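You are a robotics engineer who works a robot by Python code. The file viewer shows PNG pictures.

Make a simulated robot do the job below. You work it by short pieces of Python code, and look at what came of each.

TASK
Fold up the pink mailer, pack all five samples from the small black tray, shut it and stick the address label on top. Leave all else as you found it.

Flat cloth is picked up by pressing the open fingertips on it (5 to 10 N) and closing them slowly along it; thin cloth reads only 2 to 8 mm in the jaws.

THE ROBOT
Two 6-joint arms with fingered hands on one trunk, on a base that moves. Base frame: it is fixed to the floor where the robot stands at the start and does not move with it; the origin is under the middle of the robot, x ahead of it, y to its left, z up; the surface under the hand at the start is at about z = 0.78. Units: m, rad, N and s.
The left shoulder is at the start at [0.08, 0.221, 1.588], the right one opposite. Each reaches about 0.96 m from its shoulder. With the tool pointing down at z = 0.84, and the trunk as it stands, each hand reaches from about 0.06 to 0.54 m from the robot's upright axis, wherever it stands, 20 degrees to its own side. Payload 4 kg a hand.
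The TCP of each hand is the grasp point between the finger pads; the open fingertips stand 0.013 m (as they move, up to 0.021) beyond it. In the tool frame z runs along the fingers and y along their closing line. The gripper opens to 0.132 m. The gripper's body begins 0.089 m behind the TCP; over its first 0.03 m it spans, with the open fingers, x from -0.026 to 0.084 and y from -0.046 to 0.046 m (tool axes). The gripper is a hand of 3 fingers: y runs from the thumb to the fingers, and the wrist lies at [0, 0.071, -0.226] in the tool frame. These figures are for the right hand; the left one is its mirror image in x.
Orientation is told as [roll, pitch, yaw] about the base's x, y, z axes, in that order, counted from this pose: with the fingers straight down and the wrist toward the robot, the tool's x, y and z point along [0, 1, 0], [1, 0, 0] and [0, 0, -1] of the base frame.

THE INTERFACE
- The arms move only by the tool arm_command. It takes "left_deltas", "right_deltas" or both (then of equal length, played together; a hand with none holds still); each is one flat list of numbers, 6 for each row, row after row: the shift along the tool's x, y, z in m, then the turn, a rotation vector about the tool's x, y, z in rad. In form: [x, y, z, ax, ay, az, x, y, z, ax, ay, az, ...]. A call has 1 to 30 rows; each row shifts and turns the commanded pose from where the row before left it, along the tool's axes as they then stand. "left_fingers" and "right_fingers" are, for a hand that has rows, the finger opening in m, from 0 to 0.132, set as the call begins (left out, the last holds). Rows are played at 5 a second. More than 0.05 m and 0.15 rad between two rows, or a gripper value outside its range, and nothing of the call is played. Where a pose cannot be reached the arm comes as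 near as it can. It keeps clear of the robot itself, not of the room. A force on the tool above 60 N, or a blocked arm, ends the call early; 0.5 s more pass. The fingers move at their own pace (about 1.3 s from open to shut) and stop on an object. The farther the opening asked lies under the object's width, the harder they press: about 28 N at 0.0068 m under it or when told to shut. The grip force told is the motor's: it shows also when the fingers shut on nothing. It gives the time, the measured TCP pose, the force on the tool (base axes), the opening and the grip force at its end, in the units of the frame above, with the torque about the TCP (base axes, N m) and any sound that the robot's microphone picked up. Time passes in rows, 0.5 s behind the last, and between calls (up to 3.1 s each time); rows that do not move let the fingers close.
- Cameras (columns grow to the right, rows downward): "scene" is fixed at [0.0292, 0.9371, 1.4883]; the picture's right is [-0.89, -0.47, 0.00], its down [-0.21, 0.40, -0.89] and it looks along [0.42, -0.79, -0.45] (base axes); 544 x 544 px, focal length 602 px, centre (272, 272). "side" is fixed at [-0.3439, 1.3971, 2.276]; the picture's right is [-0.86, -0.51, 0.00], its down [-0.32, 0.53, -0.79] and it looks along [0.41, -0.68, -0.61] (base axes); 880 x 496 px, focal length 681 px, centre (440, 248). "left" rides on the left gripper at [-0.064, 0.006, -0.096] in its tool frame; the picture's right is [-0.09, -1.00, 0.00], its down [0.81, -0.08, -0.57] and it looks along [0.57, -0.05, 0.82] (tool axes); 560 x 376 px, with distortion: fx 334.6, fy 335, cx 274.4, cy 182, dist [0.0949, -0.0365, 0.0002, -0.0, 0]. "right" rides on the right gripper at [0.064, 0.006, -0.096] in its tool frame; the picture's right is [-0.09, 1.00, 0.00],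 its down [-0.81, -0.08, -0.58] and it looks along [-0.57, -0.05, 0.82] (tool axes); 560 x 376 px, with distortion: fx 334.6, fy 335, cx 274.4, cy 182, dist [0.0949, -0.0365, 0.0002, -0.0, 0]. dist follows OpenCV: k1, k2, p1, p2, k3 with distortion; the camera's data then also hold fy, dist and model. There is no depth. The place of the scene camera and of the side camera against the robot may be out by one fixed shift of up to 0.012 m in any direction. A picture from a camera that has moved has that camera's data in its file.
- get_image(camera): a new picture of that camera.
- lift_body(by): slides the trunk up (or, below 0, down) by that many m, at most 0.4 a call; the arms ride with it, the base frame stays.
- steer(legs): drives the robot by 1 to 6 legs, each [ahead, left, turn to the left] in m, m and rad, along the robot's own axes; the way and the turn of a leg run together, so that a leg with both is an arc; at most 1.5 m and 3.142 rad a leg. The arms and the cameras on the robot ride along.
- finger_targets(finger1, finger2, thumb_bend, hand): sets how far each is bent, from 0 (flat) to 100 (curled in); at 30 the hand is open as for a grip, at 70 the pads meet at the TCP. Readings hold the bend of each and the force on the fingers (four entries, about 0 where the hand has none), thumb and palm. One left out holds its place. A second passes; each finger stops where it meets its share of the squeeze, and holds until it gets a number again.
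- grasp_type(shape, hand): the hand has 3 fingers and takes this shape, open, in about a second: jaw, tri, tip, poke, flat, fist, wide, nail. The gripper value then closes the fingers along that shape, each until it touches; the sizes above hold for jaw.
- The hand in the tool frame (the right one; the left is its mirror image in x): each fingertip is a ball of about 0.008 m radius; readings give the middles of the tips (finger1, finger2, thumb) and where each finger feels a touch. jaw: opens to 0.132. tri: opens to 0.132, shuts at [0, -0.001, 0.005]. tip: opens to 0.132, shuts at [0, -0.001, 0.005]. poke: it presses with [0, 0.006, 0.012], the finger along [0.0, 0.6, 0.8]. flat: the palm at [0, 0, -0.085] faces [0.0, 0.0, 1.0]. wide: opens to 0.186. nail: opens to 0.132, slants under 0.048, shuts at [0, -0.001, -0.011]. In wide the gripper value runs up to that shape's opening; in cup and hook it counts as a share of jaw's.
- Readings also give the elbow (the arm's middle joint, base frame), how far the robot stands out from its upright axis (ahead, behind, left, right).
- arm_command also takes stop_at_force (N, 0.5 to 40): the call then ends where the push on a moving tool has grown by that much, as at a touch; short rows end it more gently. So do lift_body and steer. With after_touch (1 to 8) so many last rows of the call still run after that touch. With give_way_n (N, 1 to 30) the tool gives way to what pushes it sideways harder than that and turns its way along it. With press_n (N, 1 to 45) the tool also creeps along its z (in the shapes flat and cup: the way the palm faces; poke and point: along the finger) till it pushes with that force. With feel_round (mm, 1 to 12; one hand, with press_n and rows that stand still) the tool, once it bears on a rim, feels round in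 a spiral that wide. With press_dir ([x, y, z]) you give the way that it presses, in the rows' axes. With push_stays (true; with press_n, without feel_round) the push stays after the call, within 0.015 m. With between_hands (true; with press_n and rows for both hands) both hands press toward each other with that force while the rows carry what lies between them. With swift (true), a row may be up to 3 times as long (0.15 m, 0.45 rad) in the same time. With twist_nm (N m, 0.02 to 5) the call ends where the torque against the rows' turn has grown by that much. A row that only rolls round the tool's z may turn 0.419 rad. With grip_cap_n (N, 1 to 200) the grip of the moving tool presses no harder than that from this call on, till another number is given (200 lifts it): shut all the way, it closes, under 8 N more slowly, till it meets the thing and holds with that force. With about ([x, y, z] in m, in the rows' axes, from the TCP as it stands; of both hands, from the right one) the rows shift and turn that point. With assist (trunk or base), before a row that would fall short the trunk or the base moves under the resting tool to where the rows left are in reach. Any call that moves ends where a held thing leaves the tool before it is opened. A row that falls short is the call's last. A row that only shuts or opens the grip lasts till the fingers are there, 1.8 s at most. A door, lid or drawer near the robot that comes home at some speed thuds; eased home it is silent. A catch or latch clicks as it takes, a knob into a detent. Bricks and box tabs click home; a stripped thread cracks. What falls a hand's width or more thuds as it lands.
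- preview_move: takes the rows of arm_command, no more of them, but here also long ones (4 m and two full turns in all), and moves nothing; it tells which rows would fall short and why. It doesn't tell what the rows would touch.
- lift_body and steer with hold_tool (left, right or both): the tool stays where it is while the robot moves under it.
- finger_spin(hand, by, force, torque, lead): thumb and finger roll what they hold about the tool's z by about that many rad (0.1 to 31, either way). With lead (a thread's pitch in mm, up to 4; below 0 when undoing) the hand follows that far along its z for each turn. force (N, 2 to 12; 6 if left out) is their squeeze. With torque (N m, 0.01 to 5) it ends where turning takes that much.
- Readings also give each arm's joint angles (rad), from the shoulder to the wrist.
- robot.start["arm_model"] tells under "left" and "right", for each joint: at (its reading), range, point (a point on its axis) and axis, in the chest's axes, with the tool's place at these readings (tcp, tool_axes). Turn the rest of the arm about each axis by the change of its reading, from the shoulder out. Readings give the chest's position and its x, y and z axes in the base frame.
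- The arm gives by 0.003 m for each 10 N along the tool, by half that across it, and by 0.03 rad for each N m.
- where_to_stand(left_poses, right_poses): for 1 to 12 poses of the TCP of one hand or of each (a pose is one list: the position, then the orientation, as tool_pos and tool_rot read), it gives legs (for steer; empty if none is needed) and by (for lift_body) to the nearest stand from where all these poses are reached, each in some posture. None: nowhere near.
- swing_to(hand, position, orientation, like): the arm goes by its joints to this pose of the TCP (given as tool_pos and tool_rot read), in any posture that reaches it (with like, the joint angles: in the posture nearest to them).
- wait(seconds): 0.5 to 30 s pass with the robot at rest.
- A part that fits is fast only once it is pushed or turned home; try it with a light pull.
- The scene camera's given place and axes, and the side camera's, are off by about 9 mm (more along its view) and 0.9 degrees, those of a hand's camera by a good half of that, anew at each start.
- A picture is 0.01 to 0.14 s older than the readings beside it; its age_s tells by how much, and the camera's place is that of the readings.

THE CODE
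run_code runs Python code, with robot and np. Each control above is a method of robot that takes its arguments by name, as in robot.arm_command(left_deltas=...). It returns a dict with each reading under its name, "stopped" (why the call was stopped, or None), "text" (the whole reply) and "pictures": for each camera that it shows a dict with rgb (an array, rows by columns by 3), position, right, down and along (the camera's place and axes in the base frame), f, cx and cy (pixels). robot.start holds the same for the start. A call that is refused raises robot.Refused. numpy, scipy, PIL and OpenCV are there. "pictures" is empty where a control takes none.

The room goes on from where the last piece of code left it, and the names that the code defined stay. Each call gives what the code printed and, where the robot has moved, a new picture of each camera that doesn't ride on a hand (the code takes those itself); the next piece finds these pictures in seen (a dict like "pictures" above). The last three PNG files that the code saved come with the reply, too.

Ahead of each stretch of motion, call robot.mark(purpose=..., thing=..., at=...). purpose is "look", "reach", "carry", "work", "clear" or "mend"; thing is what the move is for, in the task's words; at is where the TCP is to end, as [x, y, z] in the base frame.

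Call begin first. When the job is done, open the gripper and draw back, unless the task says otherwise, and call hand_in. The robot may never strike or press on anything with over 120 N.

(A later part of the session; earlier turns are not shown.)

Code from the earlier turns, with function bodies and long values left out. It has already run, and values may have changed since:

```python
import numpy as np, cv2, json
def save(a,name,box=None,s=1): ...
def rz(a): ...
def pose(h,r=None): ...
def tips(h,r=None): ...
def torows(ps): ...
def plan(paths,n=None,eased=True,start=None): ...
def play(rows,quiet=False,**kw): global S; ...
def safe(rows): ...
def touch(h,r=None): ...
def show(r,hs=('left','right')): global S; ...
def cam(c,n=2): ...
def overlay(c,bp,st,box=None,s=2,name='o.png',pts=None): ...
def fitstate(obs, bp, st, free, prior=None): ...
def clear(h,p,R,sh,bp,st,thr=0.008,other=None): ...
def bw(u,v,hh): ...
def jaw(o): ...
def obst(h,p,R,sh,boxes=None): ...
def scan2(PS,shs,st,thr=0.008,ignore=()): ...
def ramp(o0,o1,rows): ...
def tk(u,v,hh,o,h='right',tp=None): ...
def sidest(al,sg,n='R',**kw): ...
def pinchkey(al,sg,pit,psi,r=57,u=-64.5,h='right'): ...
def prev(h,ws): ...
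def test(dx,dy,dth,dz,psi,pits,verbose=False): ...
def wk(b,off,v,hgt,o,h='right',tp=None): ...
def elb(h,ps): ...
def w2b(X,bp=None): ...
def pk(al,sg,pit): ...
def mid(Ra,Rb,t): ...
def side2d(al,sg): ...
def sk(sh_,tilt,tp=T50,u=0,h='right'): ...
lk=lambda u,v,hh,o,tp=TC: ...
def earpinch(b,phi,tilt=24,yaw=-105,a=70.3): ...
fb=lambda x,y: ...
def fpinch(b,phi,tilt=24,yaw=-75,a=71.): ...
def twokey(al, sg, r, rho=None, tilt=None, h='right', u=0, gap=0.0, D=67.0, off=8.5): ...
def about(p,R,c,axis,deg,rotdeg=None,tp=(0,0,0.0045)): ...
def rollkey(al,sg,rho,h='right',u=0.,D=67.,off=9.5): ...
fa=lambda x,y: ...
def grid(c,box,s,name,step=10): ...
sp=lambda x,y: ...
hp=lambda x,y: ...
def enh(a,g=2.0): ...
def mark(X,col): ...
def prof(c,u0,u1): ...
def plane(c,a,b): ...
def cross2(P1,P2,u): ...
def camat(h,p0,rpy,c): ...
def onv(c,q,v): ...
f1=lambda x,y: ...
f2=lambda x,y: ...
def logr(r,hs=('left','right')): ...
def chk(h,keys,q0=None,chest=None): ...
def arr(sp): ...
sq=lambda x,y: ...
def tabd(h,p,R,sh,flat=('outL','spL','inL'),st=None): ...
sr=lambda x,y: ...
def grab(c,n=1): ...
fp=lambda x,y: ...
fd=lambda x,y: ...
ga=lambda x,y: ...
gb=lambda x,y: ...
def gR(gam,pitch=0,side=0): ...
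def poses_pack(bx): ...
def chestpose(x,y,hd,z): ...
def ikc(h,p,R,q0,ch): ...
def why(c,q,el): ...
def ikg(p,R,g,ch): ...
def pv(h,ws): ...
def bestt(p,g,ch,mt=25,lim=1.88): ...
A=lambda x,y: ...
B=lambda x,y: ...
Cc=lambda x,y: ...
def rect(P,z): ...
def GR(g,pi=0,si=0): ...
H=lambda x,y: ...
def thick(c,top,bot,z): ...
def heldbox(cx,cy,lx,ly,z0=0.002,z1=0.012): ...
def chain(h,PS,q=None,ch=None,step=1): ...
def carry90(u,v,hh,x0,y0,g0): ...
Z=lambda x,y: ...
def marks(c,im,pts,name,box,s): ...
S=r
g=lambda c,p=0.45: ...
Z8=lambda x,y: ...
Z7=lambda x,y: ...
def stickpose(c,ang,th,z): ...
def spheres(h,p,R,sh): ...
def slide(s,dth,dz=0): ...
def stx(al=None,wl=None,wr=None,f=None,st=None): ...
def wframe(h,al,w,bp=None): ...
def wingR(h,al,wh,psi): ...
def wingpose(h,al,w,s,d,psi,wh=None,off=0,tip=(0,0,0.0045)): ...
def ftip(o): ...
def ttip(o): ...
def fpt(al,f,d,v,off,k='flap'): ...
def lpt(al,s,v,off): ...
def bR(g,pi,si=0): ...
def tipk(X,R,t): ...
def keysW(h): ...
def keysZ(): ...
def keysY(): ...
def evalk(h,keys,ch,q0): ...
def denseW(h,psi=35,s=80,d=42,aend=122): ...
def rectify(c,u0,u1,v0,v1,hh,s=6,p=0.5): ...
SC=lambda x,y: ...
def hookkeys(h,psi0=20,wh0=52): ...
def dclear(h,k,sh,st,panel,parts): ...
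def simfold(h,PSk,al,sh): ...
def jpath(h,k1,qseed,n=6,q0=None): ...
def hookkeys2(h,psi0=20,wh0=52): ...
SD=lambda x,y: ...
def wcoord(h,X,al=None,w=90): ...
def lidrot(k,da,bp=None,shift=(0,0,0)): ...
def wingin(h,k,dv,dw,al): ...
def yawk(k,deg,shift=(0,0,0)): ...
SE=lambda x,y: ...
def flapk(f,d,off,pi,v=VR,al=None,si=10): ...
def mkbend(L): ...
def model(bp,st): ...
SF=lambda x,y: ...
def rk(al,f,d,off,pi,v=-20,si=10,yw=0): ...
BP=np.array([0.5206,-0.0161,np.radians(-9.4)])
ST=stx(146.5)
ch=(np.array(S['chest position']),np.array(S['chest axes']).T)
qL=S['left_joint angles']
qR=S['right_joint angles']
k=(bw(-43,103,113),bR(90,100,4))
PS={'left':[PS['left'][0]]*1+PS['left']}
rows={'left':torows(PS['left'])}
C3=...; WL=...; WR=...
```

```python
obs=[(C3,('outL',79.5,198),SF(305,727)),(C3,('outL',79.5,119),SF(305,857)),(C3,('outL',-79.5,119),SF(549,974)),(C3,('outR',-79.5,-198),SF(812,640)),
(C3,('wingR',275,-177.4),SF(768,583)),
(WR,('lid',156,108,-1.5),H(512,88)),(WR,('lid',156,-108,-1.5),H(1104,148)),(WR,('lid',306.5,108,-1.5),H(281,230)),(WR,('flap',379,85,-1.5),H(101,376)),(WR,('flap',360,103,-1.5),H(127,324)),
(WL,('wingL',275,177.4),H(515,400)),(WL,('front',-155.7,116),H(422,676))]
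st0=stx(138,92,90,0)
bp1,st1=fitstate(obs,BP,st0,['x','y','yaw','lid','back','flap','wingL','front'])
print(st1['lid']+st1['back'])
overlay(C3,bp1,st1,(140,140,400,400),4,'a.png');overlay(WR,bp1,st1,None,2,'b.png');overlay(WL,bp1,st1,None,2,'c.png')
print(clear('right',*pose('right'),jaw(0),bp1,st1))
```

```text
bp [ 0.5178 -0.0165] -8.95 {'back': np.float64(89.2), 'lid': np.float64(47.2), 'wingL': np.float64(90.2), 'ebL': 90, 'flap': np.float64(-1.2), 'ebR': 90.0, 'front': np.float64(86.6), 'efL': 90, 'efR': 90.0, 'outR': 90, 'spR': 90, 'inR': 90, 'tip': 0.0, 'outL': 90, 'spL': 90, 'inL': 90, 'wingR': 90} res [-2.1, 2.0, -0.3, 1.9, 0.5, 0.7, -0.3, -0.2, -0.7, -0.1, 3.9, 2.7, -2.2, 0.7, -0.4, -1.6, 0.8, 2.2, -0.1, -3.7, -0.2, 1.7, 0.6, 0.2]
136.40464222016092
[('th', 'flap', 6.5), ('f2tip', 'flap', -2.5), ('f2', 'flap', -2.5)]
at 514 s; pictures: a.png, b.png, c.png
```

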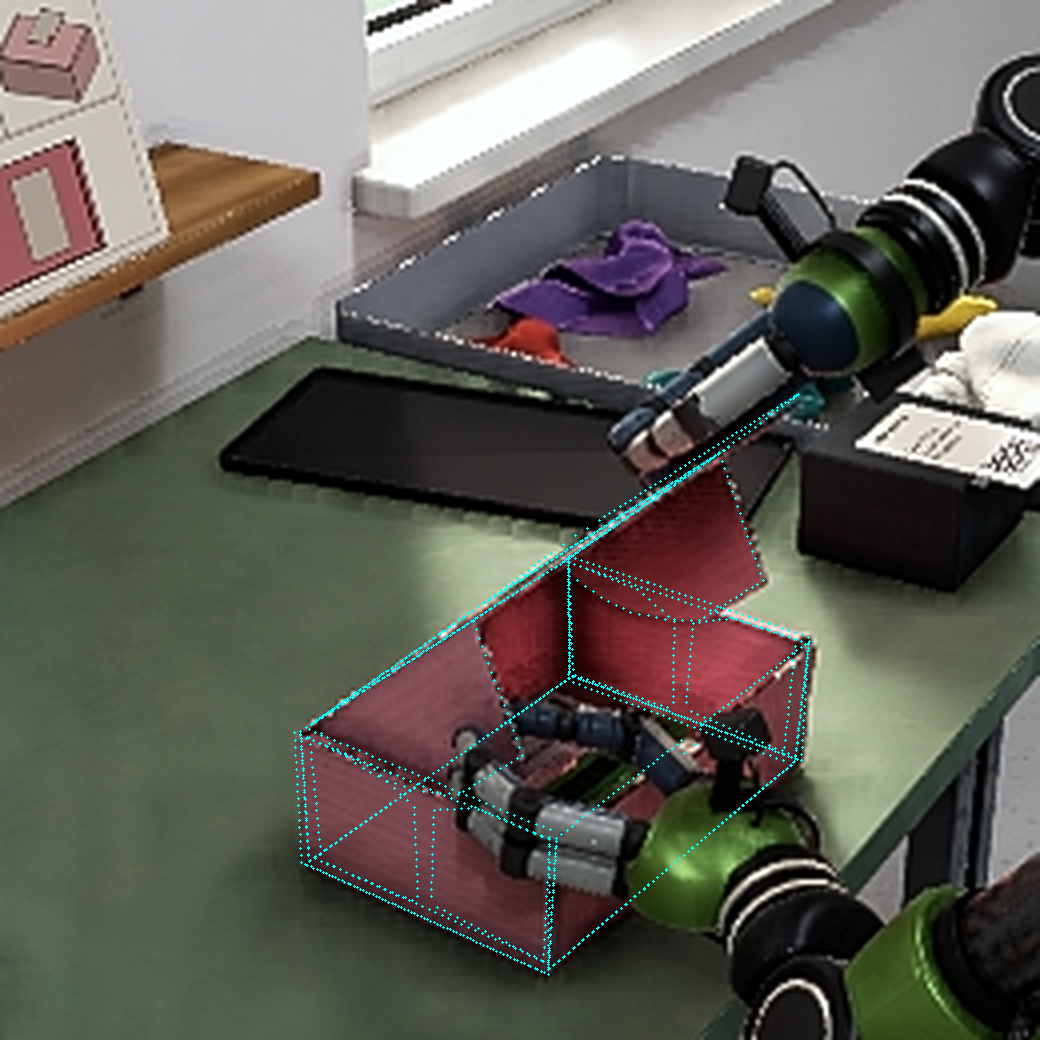

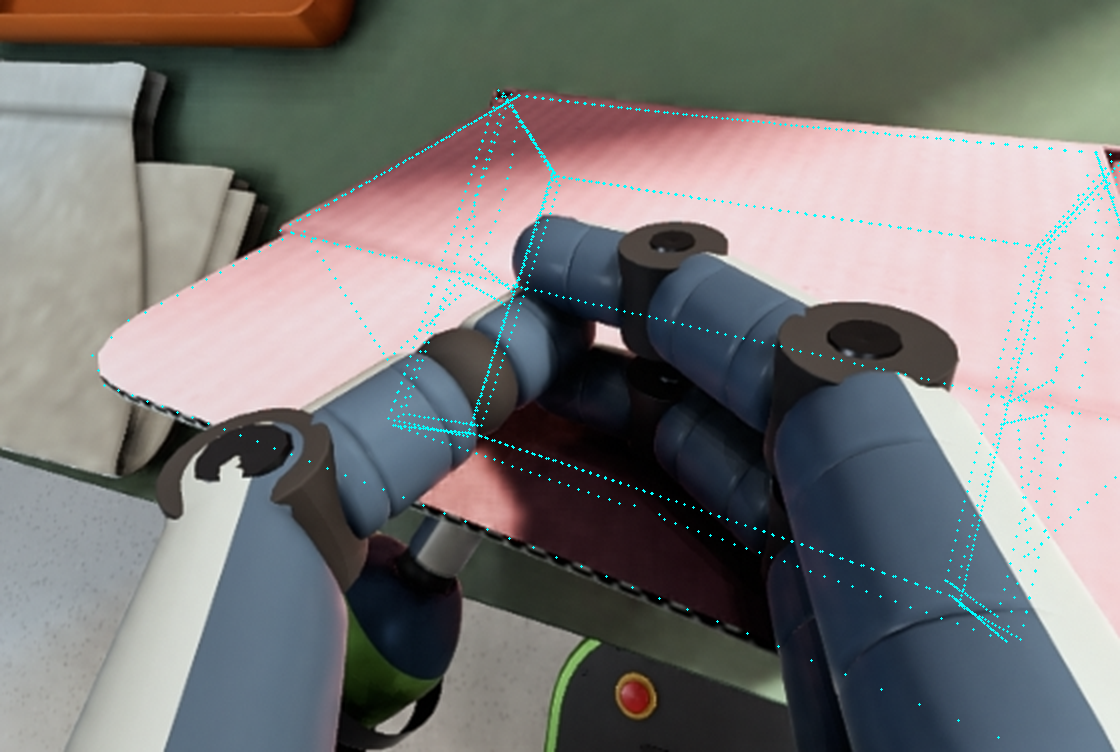

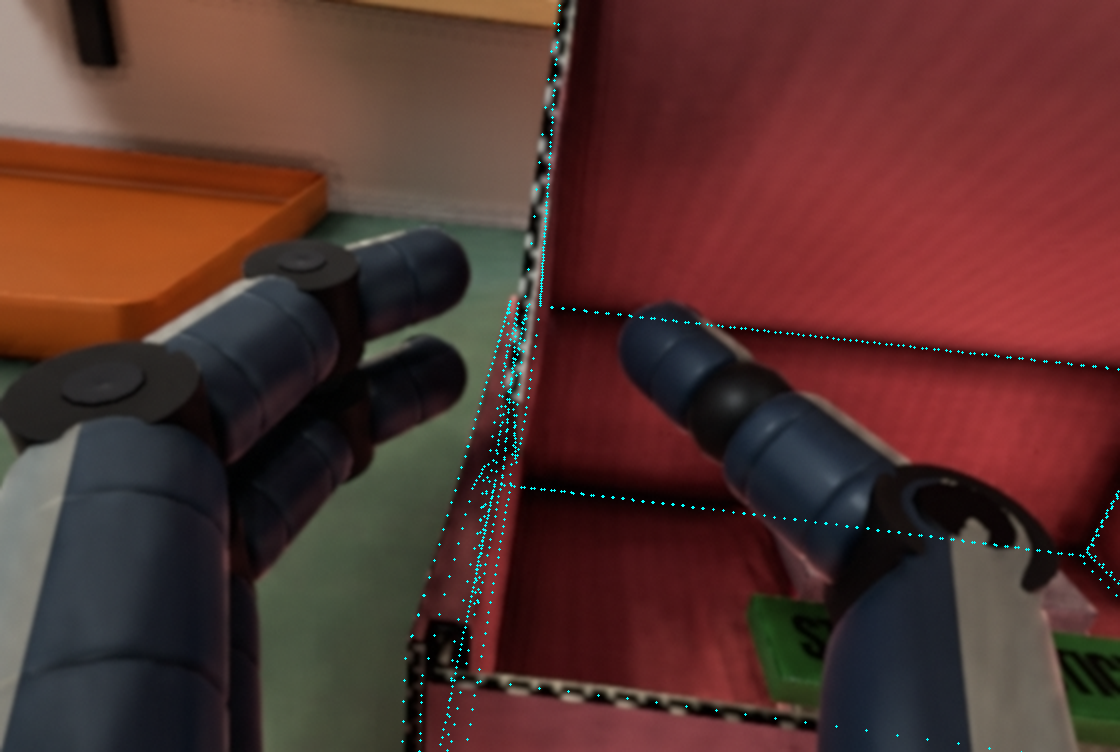

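```python
BP=bp1.copy();ST=stx(137,90,90,0,st=st1);AL=137
k=(bw(-37,105,120.5),bR(90,100,4))
print('R f2',w2b(tips('right')[1]),wcoord('right',tips('right')[1],137))
fmax=[f for f in range(0,110,2) if any(x[1]=='flap' and x[2]<2 for x in clear('left',*k,jaw(0.006),BP,stx(137,f=f),0.003))];print('fmax',fmax[:1])
PS,rows=plan({'left':[k]},n=2)
robot.mark(purpose='reach',thing='left wing of the pink mailer',at=[float(x) for x in k[0]])
r=play(rows,quiet=True,left_fingers=0.022)
r=play({'left':np.zeros((2,6))},left_fingers=0.0,grip_cap_n=22)
print([np.round(wcoord('left',t,137),1) for t in touch('left') if t is not None])
WL=cam('left',2);WR=cam('right',2);overlay(WL,BP,ST,None,2,'b.png');overlay(WR,BP,ST,None,2,'c.png')
```

```text
R f2 [-52.7  -4.9 214.5] [187.38285315  -9.16241695 103.0686652 ]
fmax [94]
t 516.9 stopped None
left pos [0.4969, 0.0939, 0.9016] rot [-100.     0.7   84.7] F [0.3, -0.3, 0.4] T [-0.02, 0.01, 0.0] open 0.0005 grip 21.9
    ff [10.9, 10.0, 0.0, 0.1, 20.4, 0.0] bend [70.0, 70.0, 72.0] q [0.014, -0.218, 0.0, 0.923, 2.274, -1.236, -1.152]
    tips [[0.5001, 0.101, 0.9142], [0.5048, 0.1014, 0.8906], [0.4984, 0.0877, 0.9026]] touch [array([0.4997, 0.0959, 0.9129]), array([0.504 , 0.0954, 0.8901]), array([0.4996, 0.0931, 0.9017])]
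  > stops so far: 1, the hardest at 66 N
[array([119.1,  38.7,  -0.2]), array([100.4,  52.4,  -0.4]), array([111.2,  46.7,   2.6])]
at 517 s; pictures: scene, side, b.png, c.png
```

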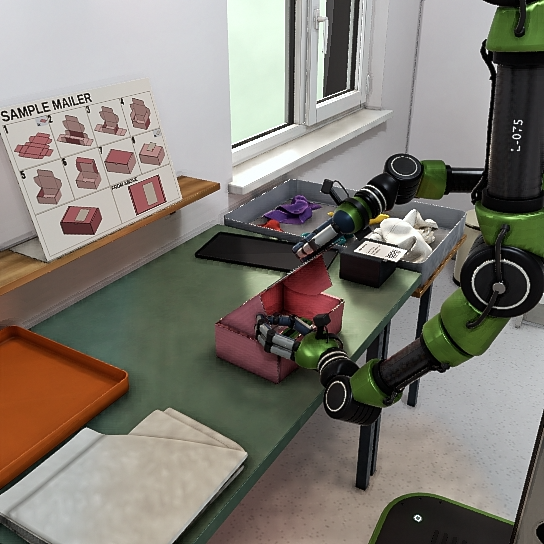

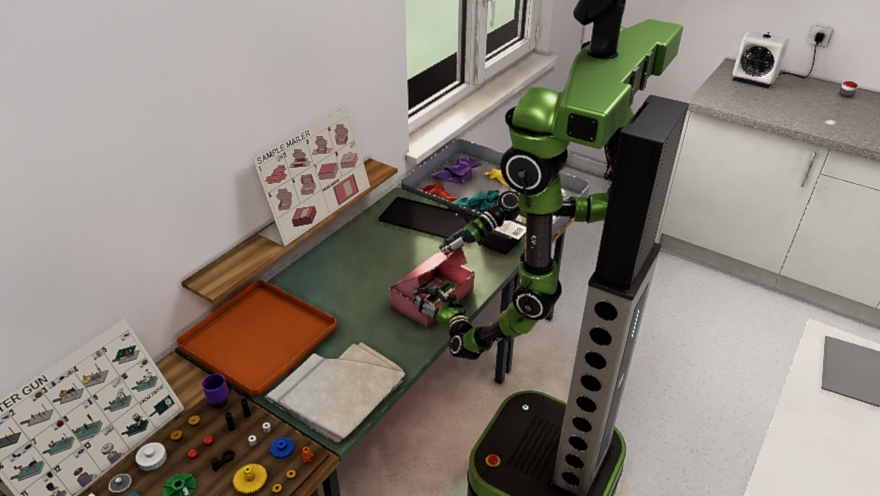

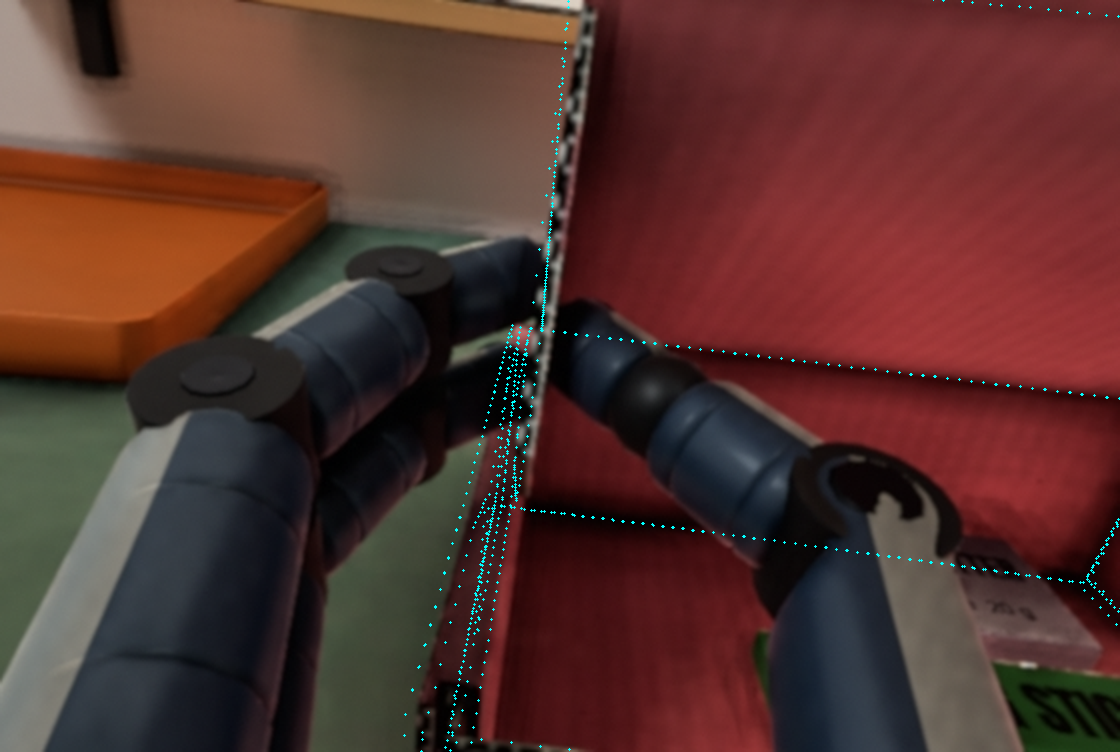

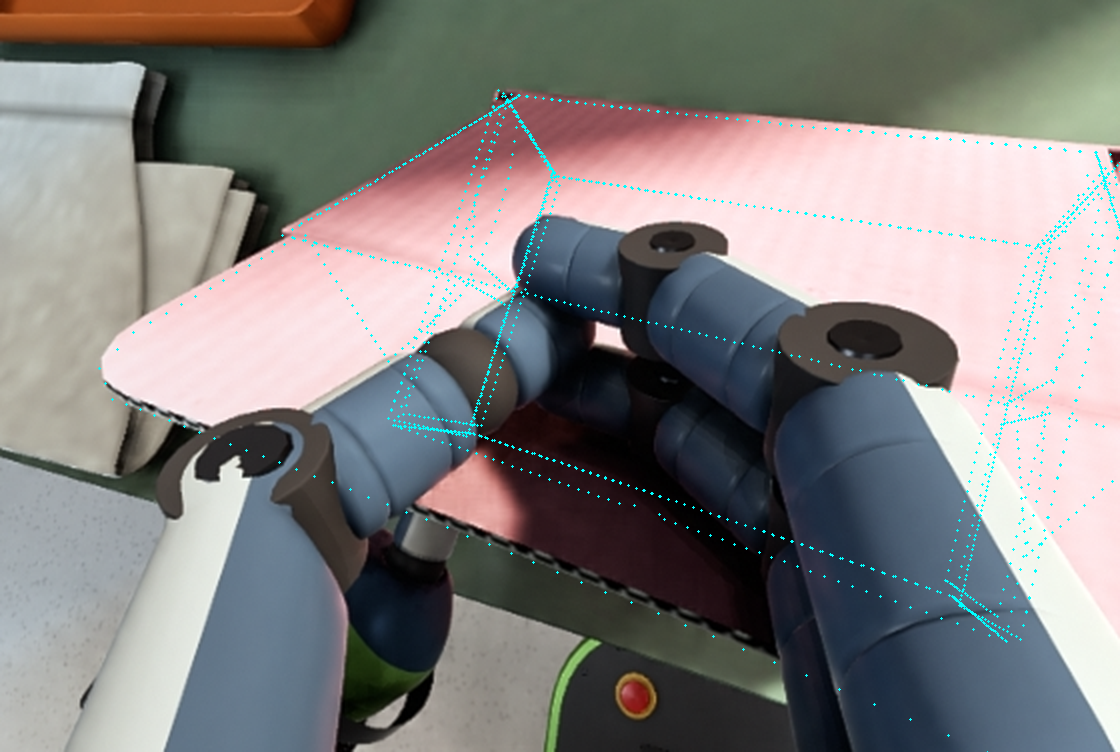

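```python
def bk(al,f,d,pi,v=10,si=30,off=9.5): return rk(al,f,d,off,pi,v=v,si=si)
w=[bk(137,0,54,45,v=6,off=10.5),bk(137,15,54,46),bk(137,30,52.5,48),bk(137,47,51,50)]
PS,rows=plan({'right':w},n=10)
chain('right',PS)
print([ (n,clear('right',*k,jaw(0),BP,stx(137,f=f),other=spheres('left',*pose('left'),jaw(0)))) for n,(k,f) in enumerate(zip(w+[bk(137,88,47,58)],(0,15,30,47,88)))])
if safe(rows):
    robot.mark(purpose='work',thing='tuck flap of the pink mailer',at=[float(x) for x in w[-1][0]])
    r=play(rows,stop_at_force=7);show(r,('left',))
    C3=cam('scene',3);WR=cam('right',2);WL=cam('left',2)
    overlay(C3,BP,stx(137,f=47),(140,140,400,400),4,'a.png');overlay(WR,BP,stx(137,f=47),None,2,'c.png')
```

```text
ik worst row 0 8 q4 2.01 q6 -0.76 q7 1.12 el -29 -272 | maxstep 0.08 | end 0 q4 1.90 q6 -0.53 q7 0.76 el -37 -297
[(0, [('f2tip', 'flap', 1.5), ('f2', 'flap', -0.4)]), (1, [('f2tip', 'flap', 0.7), ('f2', 'flap', 0.5)]), (2, [('f2tip', 'flap', 0.9), ('f2', 'flap', 1.5)]), (3, [('f2tip', 'flap', 1.1), ('f2', 'flap', 2.3)]), (4, [('f2', 'flap', 3.4), ('f1tip', 'flap', 6.7), ('f2tip', 'flap', 1.3), ('thtip', 'flap', 6.8)])]
t 520.5 stopped stopped in row 10 (right hand): the force on the tool changed by as much as was asked; the commanded pose now lies on the row's line, as far along as the tool got
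right pos [0.442, 0.0058, 0.9864] rot [ 53.7  18.9 -75. ] F [1.0, -0.6, 3.8] T [0.03, -0.01, -0.02] open 0.0 grip 21.9
    ff [0.0, 0.1, 0.1, 0.0, 0.1, 0.0] bend [73.0, 74.0, 72.0] q [-0.616, -0.485, 0.0, 1.932, 1.34, -0.525, 0.81]
    tips [[0.4527, 0.0055, 0.9923], [0.4358, 0.0073, 0.976], [0.4431, 0.0083, 0.9858]] touch None
  > stops so far: 1, the hardest at 66 N
  > stopped in row 10 (right hand): the force on the tool changed by as much as was asked; the commanded pose now lies on the row's line, as far along as the tool got
t 520.5 stopped stopped in row 10 (right hand): the force on the tool changed by as much as was asked; the commanded pose now lies on the row's line, as far along as the tool got
left pos [0.4967, 0.0937, 0.9006] rot [-100.4    0.6   84.6] F [-0.2, -0.3, 0.0] T [0.04, -0.16, -0.02] open 0.0005 grip 21.8
    ff [10.6, 11.1, 0.1, 0.0, 22.5, 0.1] bend [71.0, 70.0, 73.0] q [0.016, -0.211, 0.0, 0.908, 2.276, -1.244, -1.162]
    tips [[0.4989, 0.0997, 0.913], [0.5047, 0.1012, 0.8896], [0.4982, 0.0875, 0.9016]] touch [array([0.499 , 0.0951, 0.9123]), array([0.5036, 0.0963, 0.8894]), array([0.4997, 0.0924, 0.9024])]
  > stops so far: 1, the hardest at 66 N
  > stopped in row 10 (right hand): the force on the tool changed by as much as was asked; the commanded pose now lies on the row's line, as far along as the tool got
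at 521 s; pictures: scene, side, a.png, c.png
```

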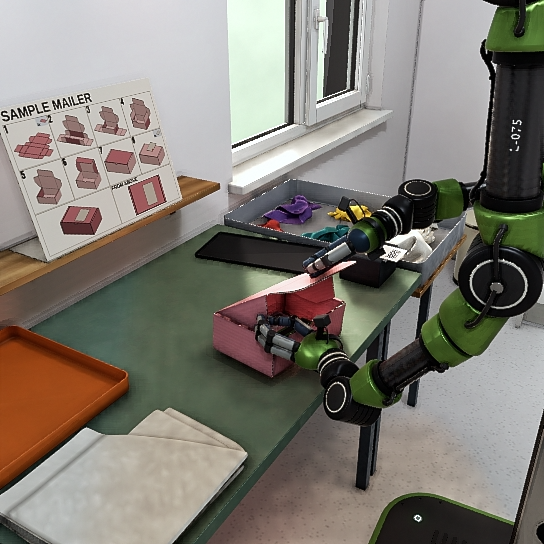

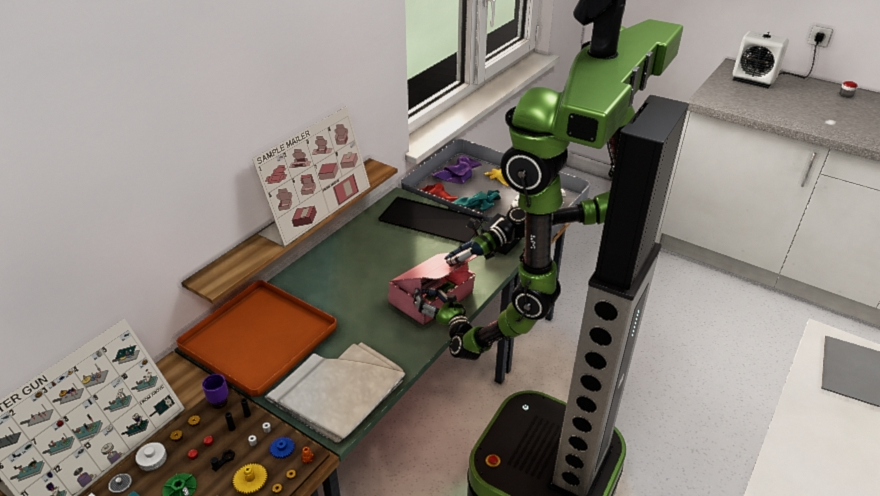

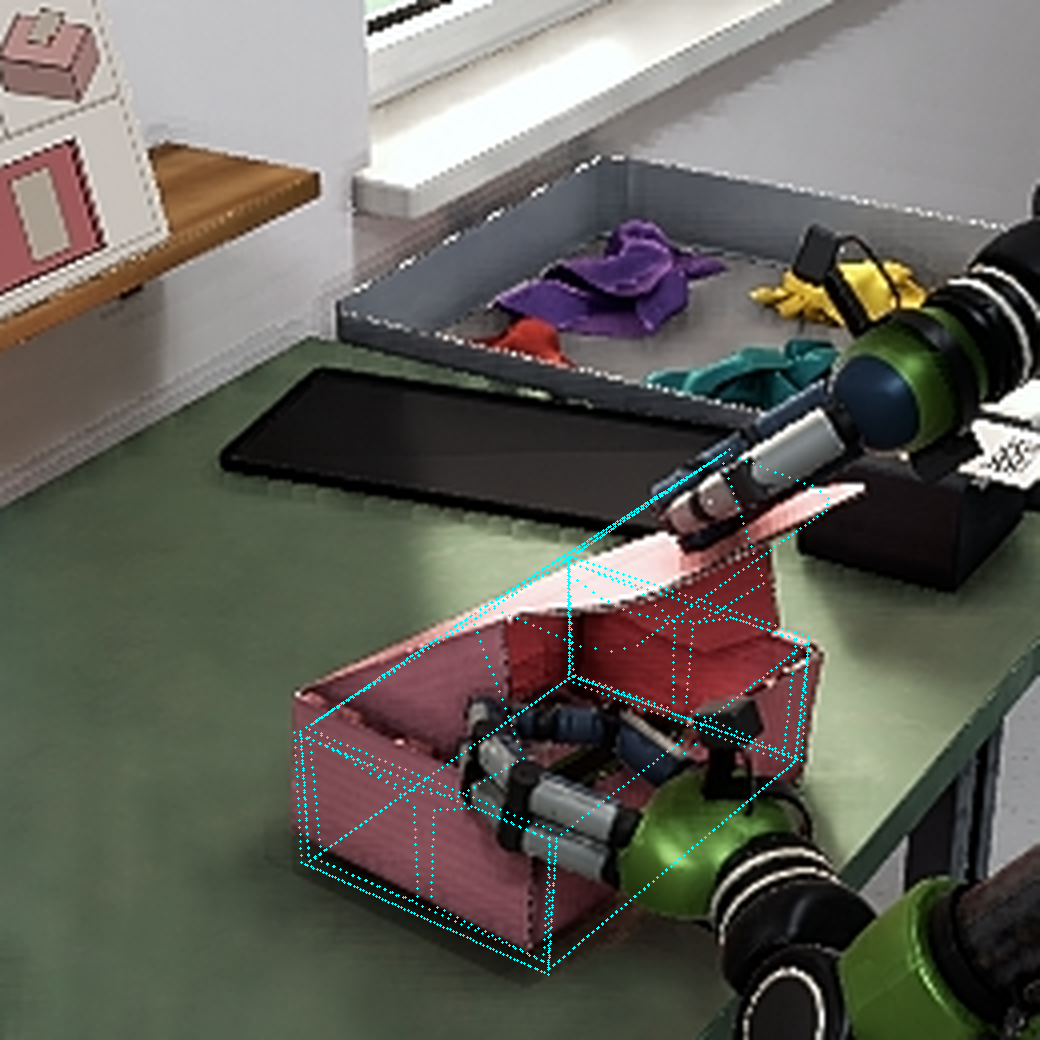

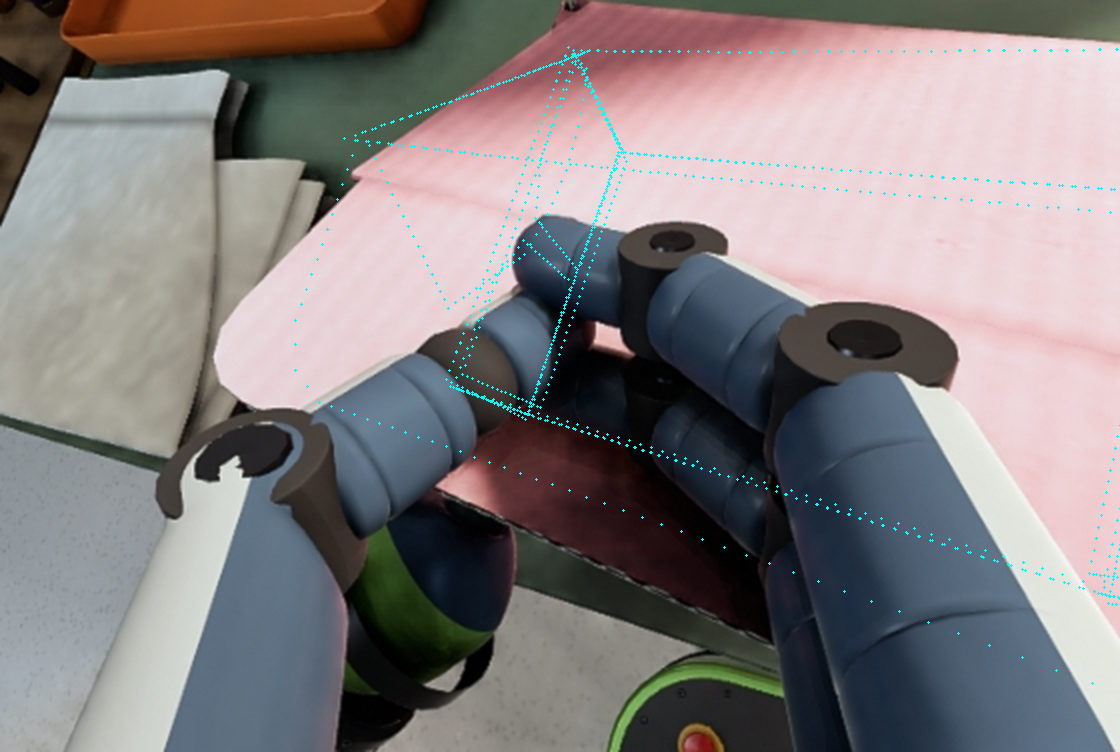

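```python
r=logr(robot.wait(seconds=1.0))
C3=cam('scene',3);WR=cam('right',2);WL=cam('left',2)
save(C3['rgb'],'a.png',(140,140,400,400),4);save(enh(WL['rgb'],1.4),'b.png',None,2);save(WR['rgb'],'c.png',None,2)
```

```text
t 521.5 stopped None
left pos [0.4978, 0.0926, 0.8991] rot [-100.3    0.7   84.6] F [-0.9, -0.6, 0.6] T [0.04, -0.14, -0.02] open 0.0009 grip 22.2
    ff [10.4, 11.1, 0.0, 0.0, 22.0, 0.0] bend [71.0, 70.0, 73.0] q [0.016, -0.211, 0.0, 0.908, 2.276, -1.244, -1.162]
    tips [[0.5001, 0.0986, 0.9115], [0.5058, 0.1, 0.8881], [0.4993, 0.0864, 0.9001]] touch [array([0.5002, 0.093 , 0.9097]), array([0.5057, 0.0949, 0.8879]), array([0.5004, 0.0917, 0.9003])]
right pos [0.442, 0.0059, 0.9865] rot [ 53.7  18.9 -75. ] F [2.0, -0.6, 4.0] T [0.04, 0.05, -0.02] open 0.0 grip 22.2
    ff [0.0, 0.0, 0.1, 0.0, 0.0, 0.0] bend [73.0, 74.0, 72.0] q [-0.616, -0.485, 0.0, 1.932, 1.342, -0.525, 0.808]
    tips [[0.4527, 0.0056, 0.9924], [0.4358, 0.0074, 0.9761], [0.4431, 0.0084, 0.9859]] touch None
  > stops so far: 1, the hardest at 66 N
at 522 s; pictures: scene, side, a.png, b.png, c.png
```

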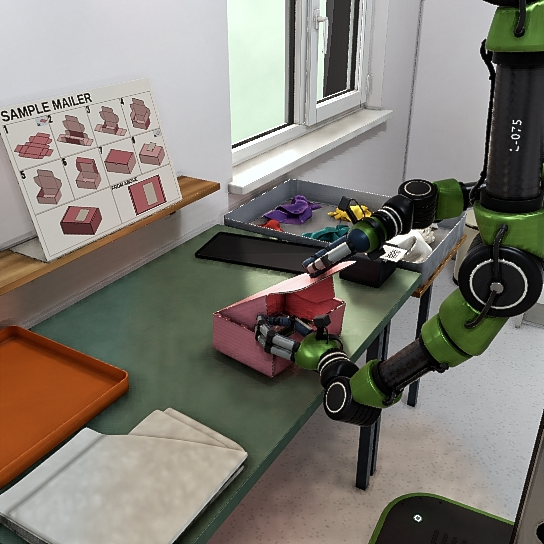

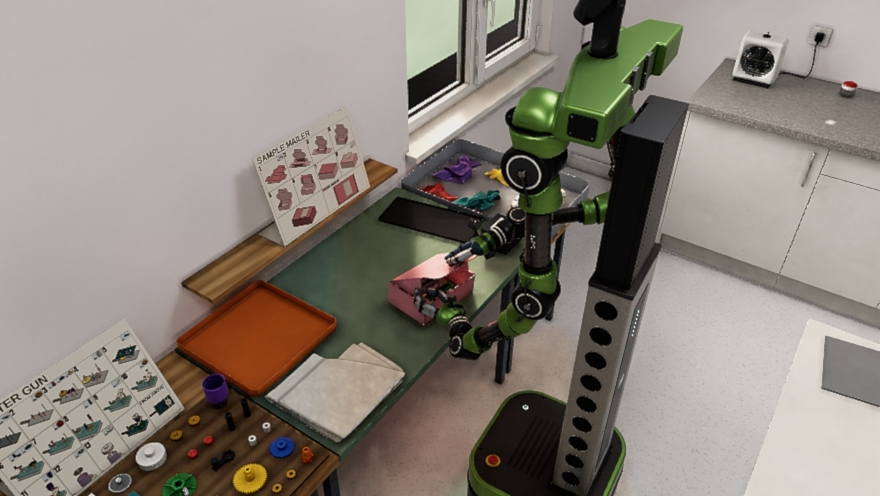

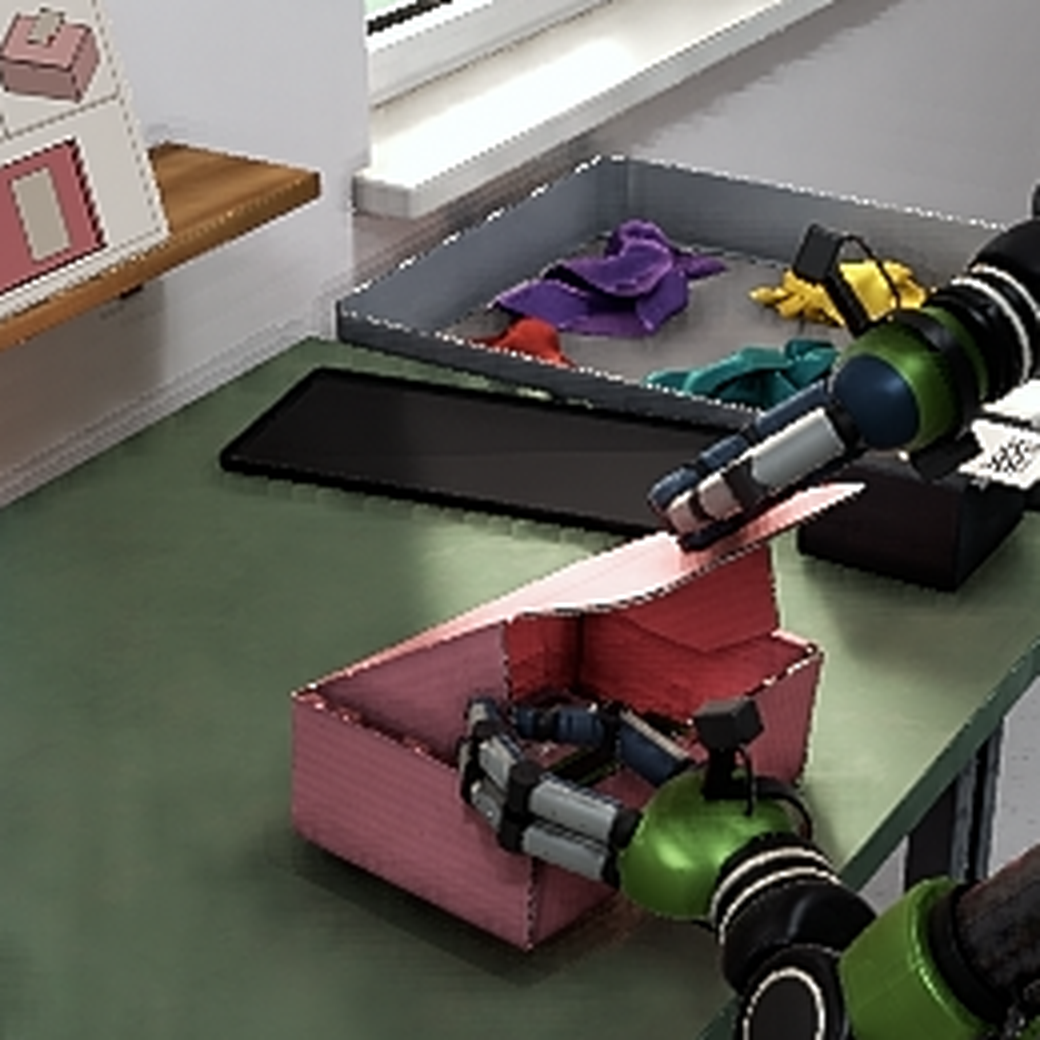

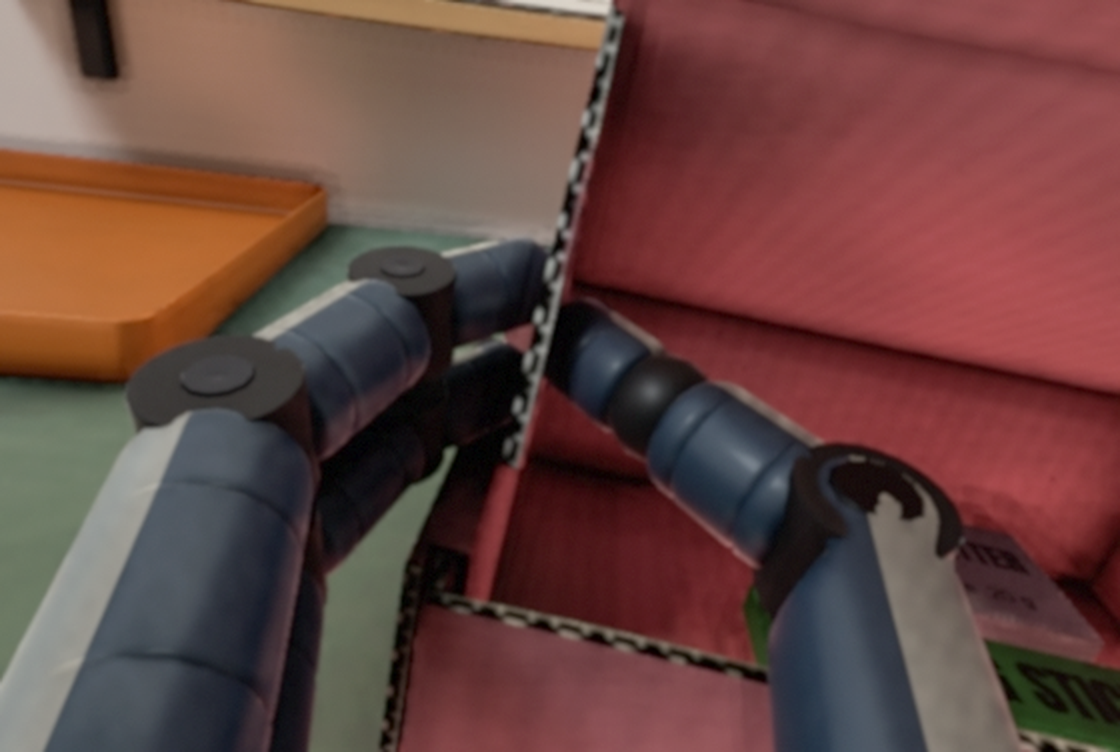

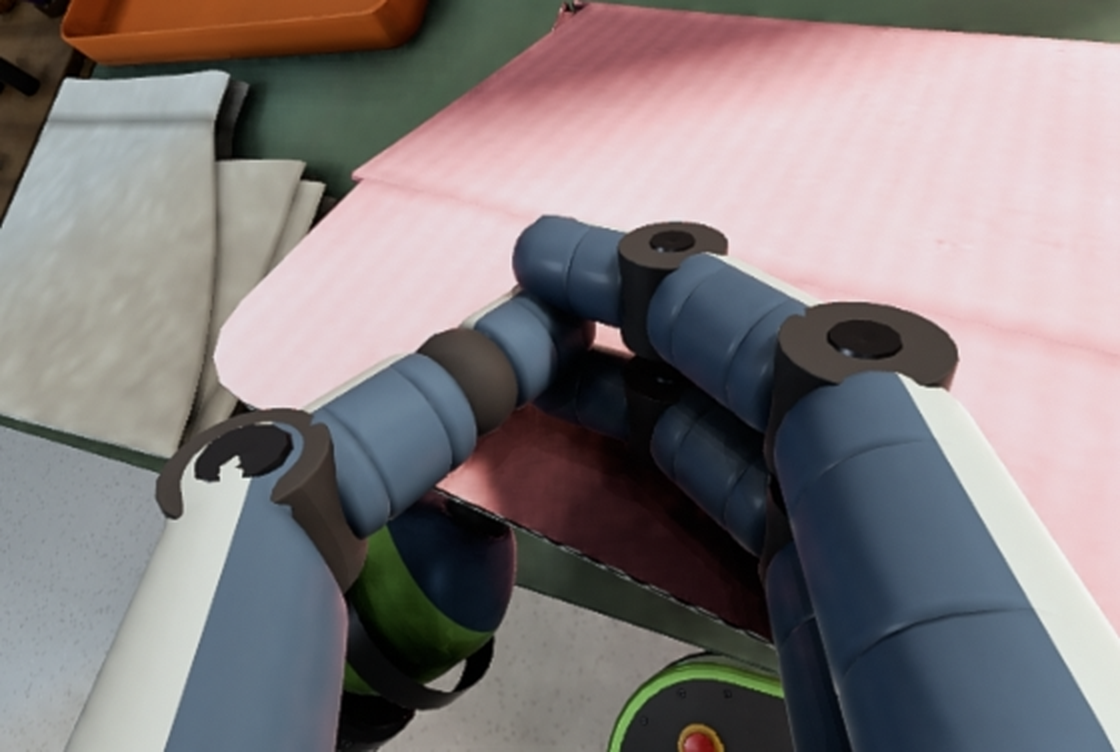

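```python
obs=[(C3,('outL',79.5,198),SF(293,696)),(C3,('outL',79.5,119),SF(295,830)),(C3,('outL',-79.5,119),SF(528,950)),(C3,('outR',-79.5,-198),SF(822,655)),(C3,('outR',-79.5,-119),SF(805,782)),
(C3,('lid',306.5,108),SF(507,618)),(C3,('flap',373,-97),SF(863,486)),
(WR,('lid',156,108,-1.5),H(586,3)),(WR,('lid',306.5,108,-1.5),H(353,176)),(WR,('flap',379,85,-1.5),H(220,382)),(WR,('flap',360,103,-1.5),H(227,322)),
(WL,('wingL',275,177.4),H(510,463)),(WL,('front',-155.7,116),H(425,597)),(WL,('wingL',299.3,108),H(615,15))]
st0=stx(148,90,90,20);st0['roll']=5.;st0['dz']=10.
bp2,st2=fitstate(obs,BP,st0,['x','y','yaw','lid','flap','wingL','roll','tip','dz'])
print(st2['lid']+st2['back'])
overlay(C3,bp2,st2,(140,140,400,400),4,'a.png');overlay(WR,bp2,st2,None,2,'b.png');overlay(WL,bp2,st2,None,2,'c.png')
polys,pt=model(bp2,st2);print(np.round(polys['floor'],4))
print(clear('right',*pose('right'),jaw(0),bp2,st2));print(clear('left',*pose('left'),jaw(0.001),bp2,st2))
print(S['text'])
```

```text
bp [ 0.5207 -0.0103] -11.88 {'back': np.float64(89.2), 'lid': np.float64(57.0), 'wingL': np.float64(89.4), 'ebL': 90, 'flap': np.float64(6.6), 'ebR': 90.0, 'front': np.float64(86.6), 'efL': 90, 'efR': 90.0, 'outR': 90, 'spR': 90, 'inR': 90, 'tip': np.float64(-0.8), 'outL': 90, 'spL': 90, 'inL': 90, 'wingR': 90, 'roll': np.float64(5.4), 'dz': np.float64(8.3)} res [-0.0, -1.0, -1.6, -0.5, -0.6, 0.0, -1.7, -0.8, -1.5, -0.5, 0.7, -0.5, -0.5, -1.3, 2.5, 0.3, 0.2, -0.3, 0.9, 5.0, -0.1, -6.8, -0.9, 4.0, -0.2, -0.2, -0.2, -2.1]
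146.23299426904416
[[ 0.6202  0.0898  0.8015]
 [ 0.5718 -0.1422  0.7791]
 [ 0.4211 -0.1105  0.777 ]
 [ 0.4696  0.1215  0.7995]]
[('f2', 'flap', -3.2), ('f2tip', 'flap', -4.5), ('thtip', 'flap', 7.9)]
[('th', 'front', 7.0), ('f2', 'front', 3.6), ('th', 'wingL', 1.6), ('f2', 'wingL', -0.8), ('thtip', 'wingL', -7.9), ('f1', 'wingL', 1.5), ('f2tip', 'wingL', -8.8), ('f1tip', 'wingL', -6.9), ('f2tip', 'efL', 5.6), ('f2', 'efL', -0.1), ('f2tip', 'outL', 5.7), ('f2', 'outL', -3.4), ('f2tip', 'spL', 2.0), ('f2', 'spL', -3.4), ('f2tip', 'inL', 2.0), ('f2', 'inL', -0.8)]
t: 521.5
left_tool_pos: [0.4978, 0.0926, 0.8991]
left_tool_rot: [-1.75, 0.013, 1.476]
left_contact_force: [-0.9, -0.6, 0.6]
left_mean force: [-0.71, -0.19, -0.35]
left_wrist_torque: [0.04, -0.14, -0.02]
left_opening: 0.0009
left_grip_force: 22.2
left_shape: jaw
left_bend: [71.0, 70.0, 73.0]
left_finger forces: [10.4, 11.1, 0.0, 0.0, 22.0, 0.0]
left_fingertips: [[-0.012, 0.006, 0.0039], [0.012, 0.0083, 0.0052], [-0.0005, -0.006, 0.0022]]
left_touch: [[-0.01, 0.0005, 0.0042], [0.0123, 0.0032, 0.0055], [-0.0007, -0.0007, 0.0028]]
left_joint angles: [0.016, -0.211, 0.0, 0.908, 2.276, -1.244, -1.162]
left_elbow: [0.0934, 0.1798, 1.1426]
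right_tool_pos: [0.442, 0.0059, 0.9865]
right_tool_rot: [0.938, 0.329, -1.309]
right_contact_force: [2.0, -0.6, 4.0]
right_mean force: [1.39, -0.21, 3.37]
right_wrist_torque: [0.04, 0.05, -0.02]
right_opening: 0.0
right_grip_force: 22.2
right_shape: jaw
right_bend: [73.0, 74.0, 72.0]
right_finger forces: [0.0, 0.0, 0.1, 0.0, 0.0, 0.0]
right_fingertips: [[0.0114, 0.001, 0.0044], [-0.012, 0.0005, 0.0019], [0.0, -0.0018, 0.0021]]
right_joint angles: [-0.616, -0.485, 0.0, 1.932, 1.342, -0.525, 0.808]
right_elbow: [0.0197, -0.3413, 1.1694]
trunk travel left (down, up): [-0.772, 0.068]
robot x, y, heading: [0.0553, -0.0406, 0.001]
stands out: [0.463, 0.29, 0.294, 0.376]
chest position: [0.0558, -0.039, 1.52]
chest axes: [[1.0, 0.0033, -0.0006], [-0.0033, 1.0, 0.0], [0.0006, 0.0, 1.0]]
stops so far: 1, the hardest at 66 N
at 522 s; pictures: a.png, b.png, c.png
```

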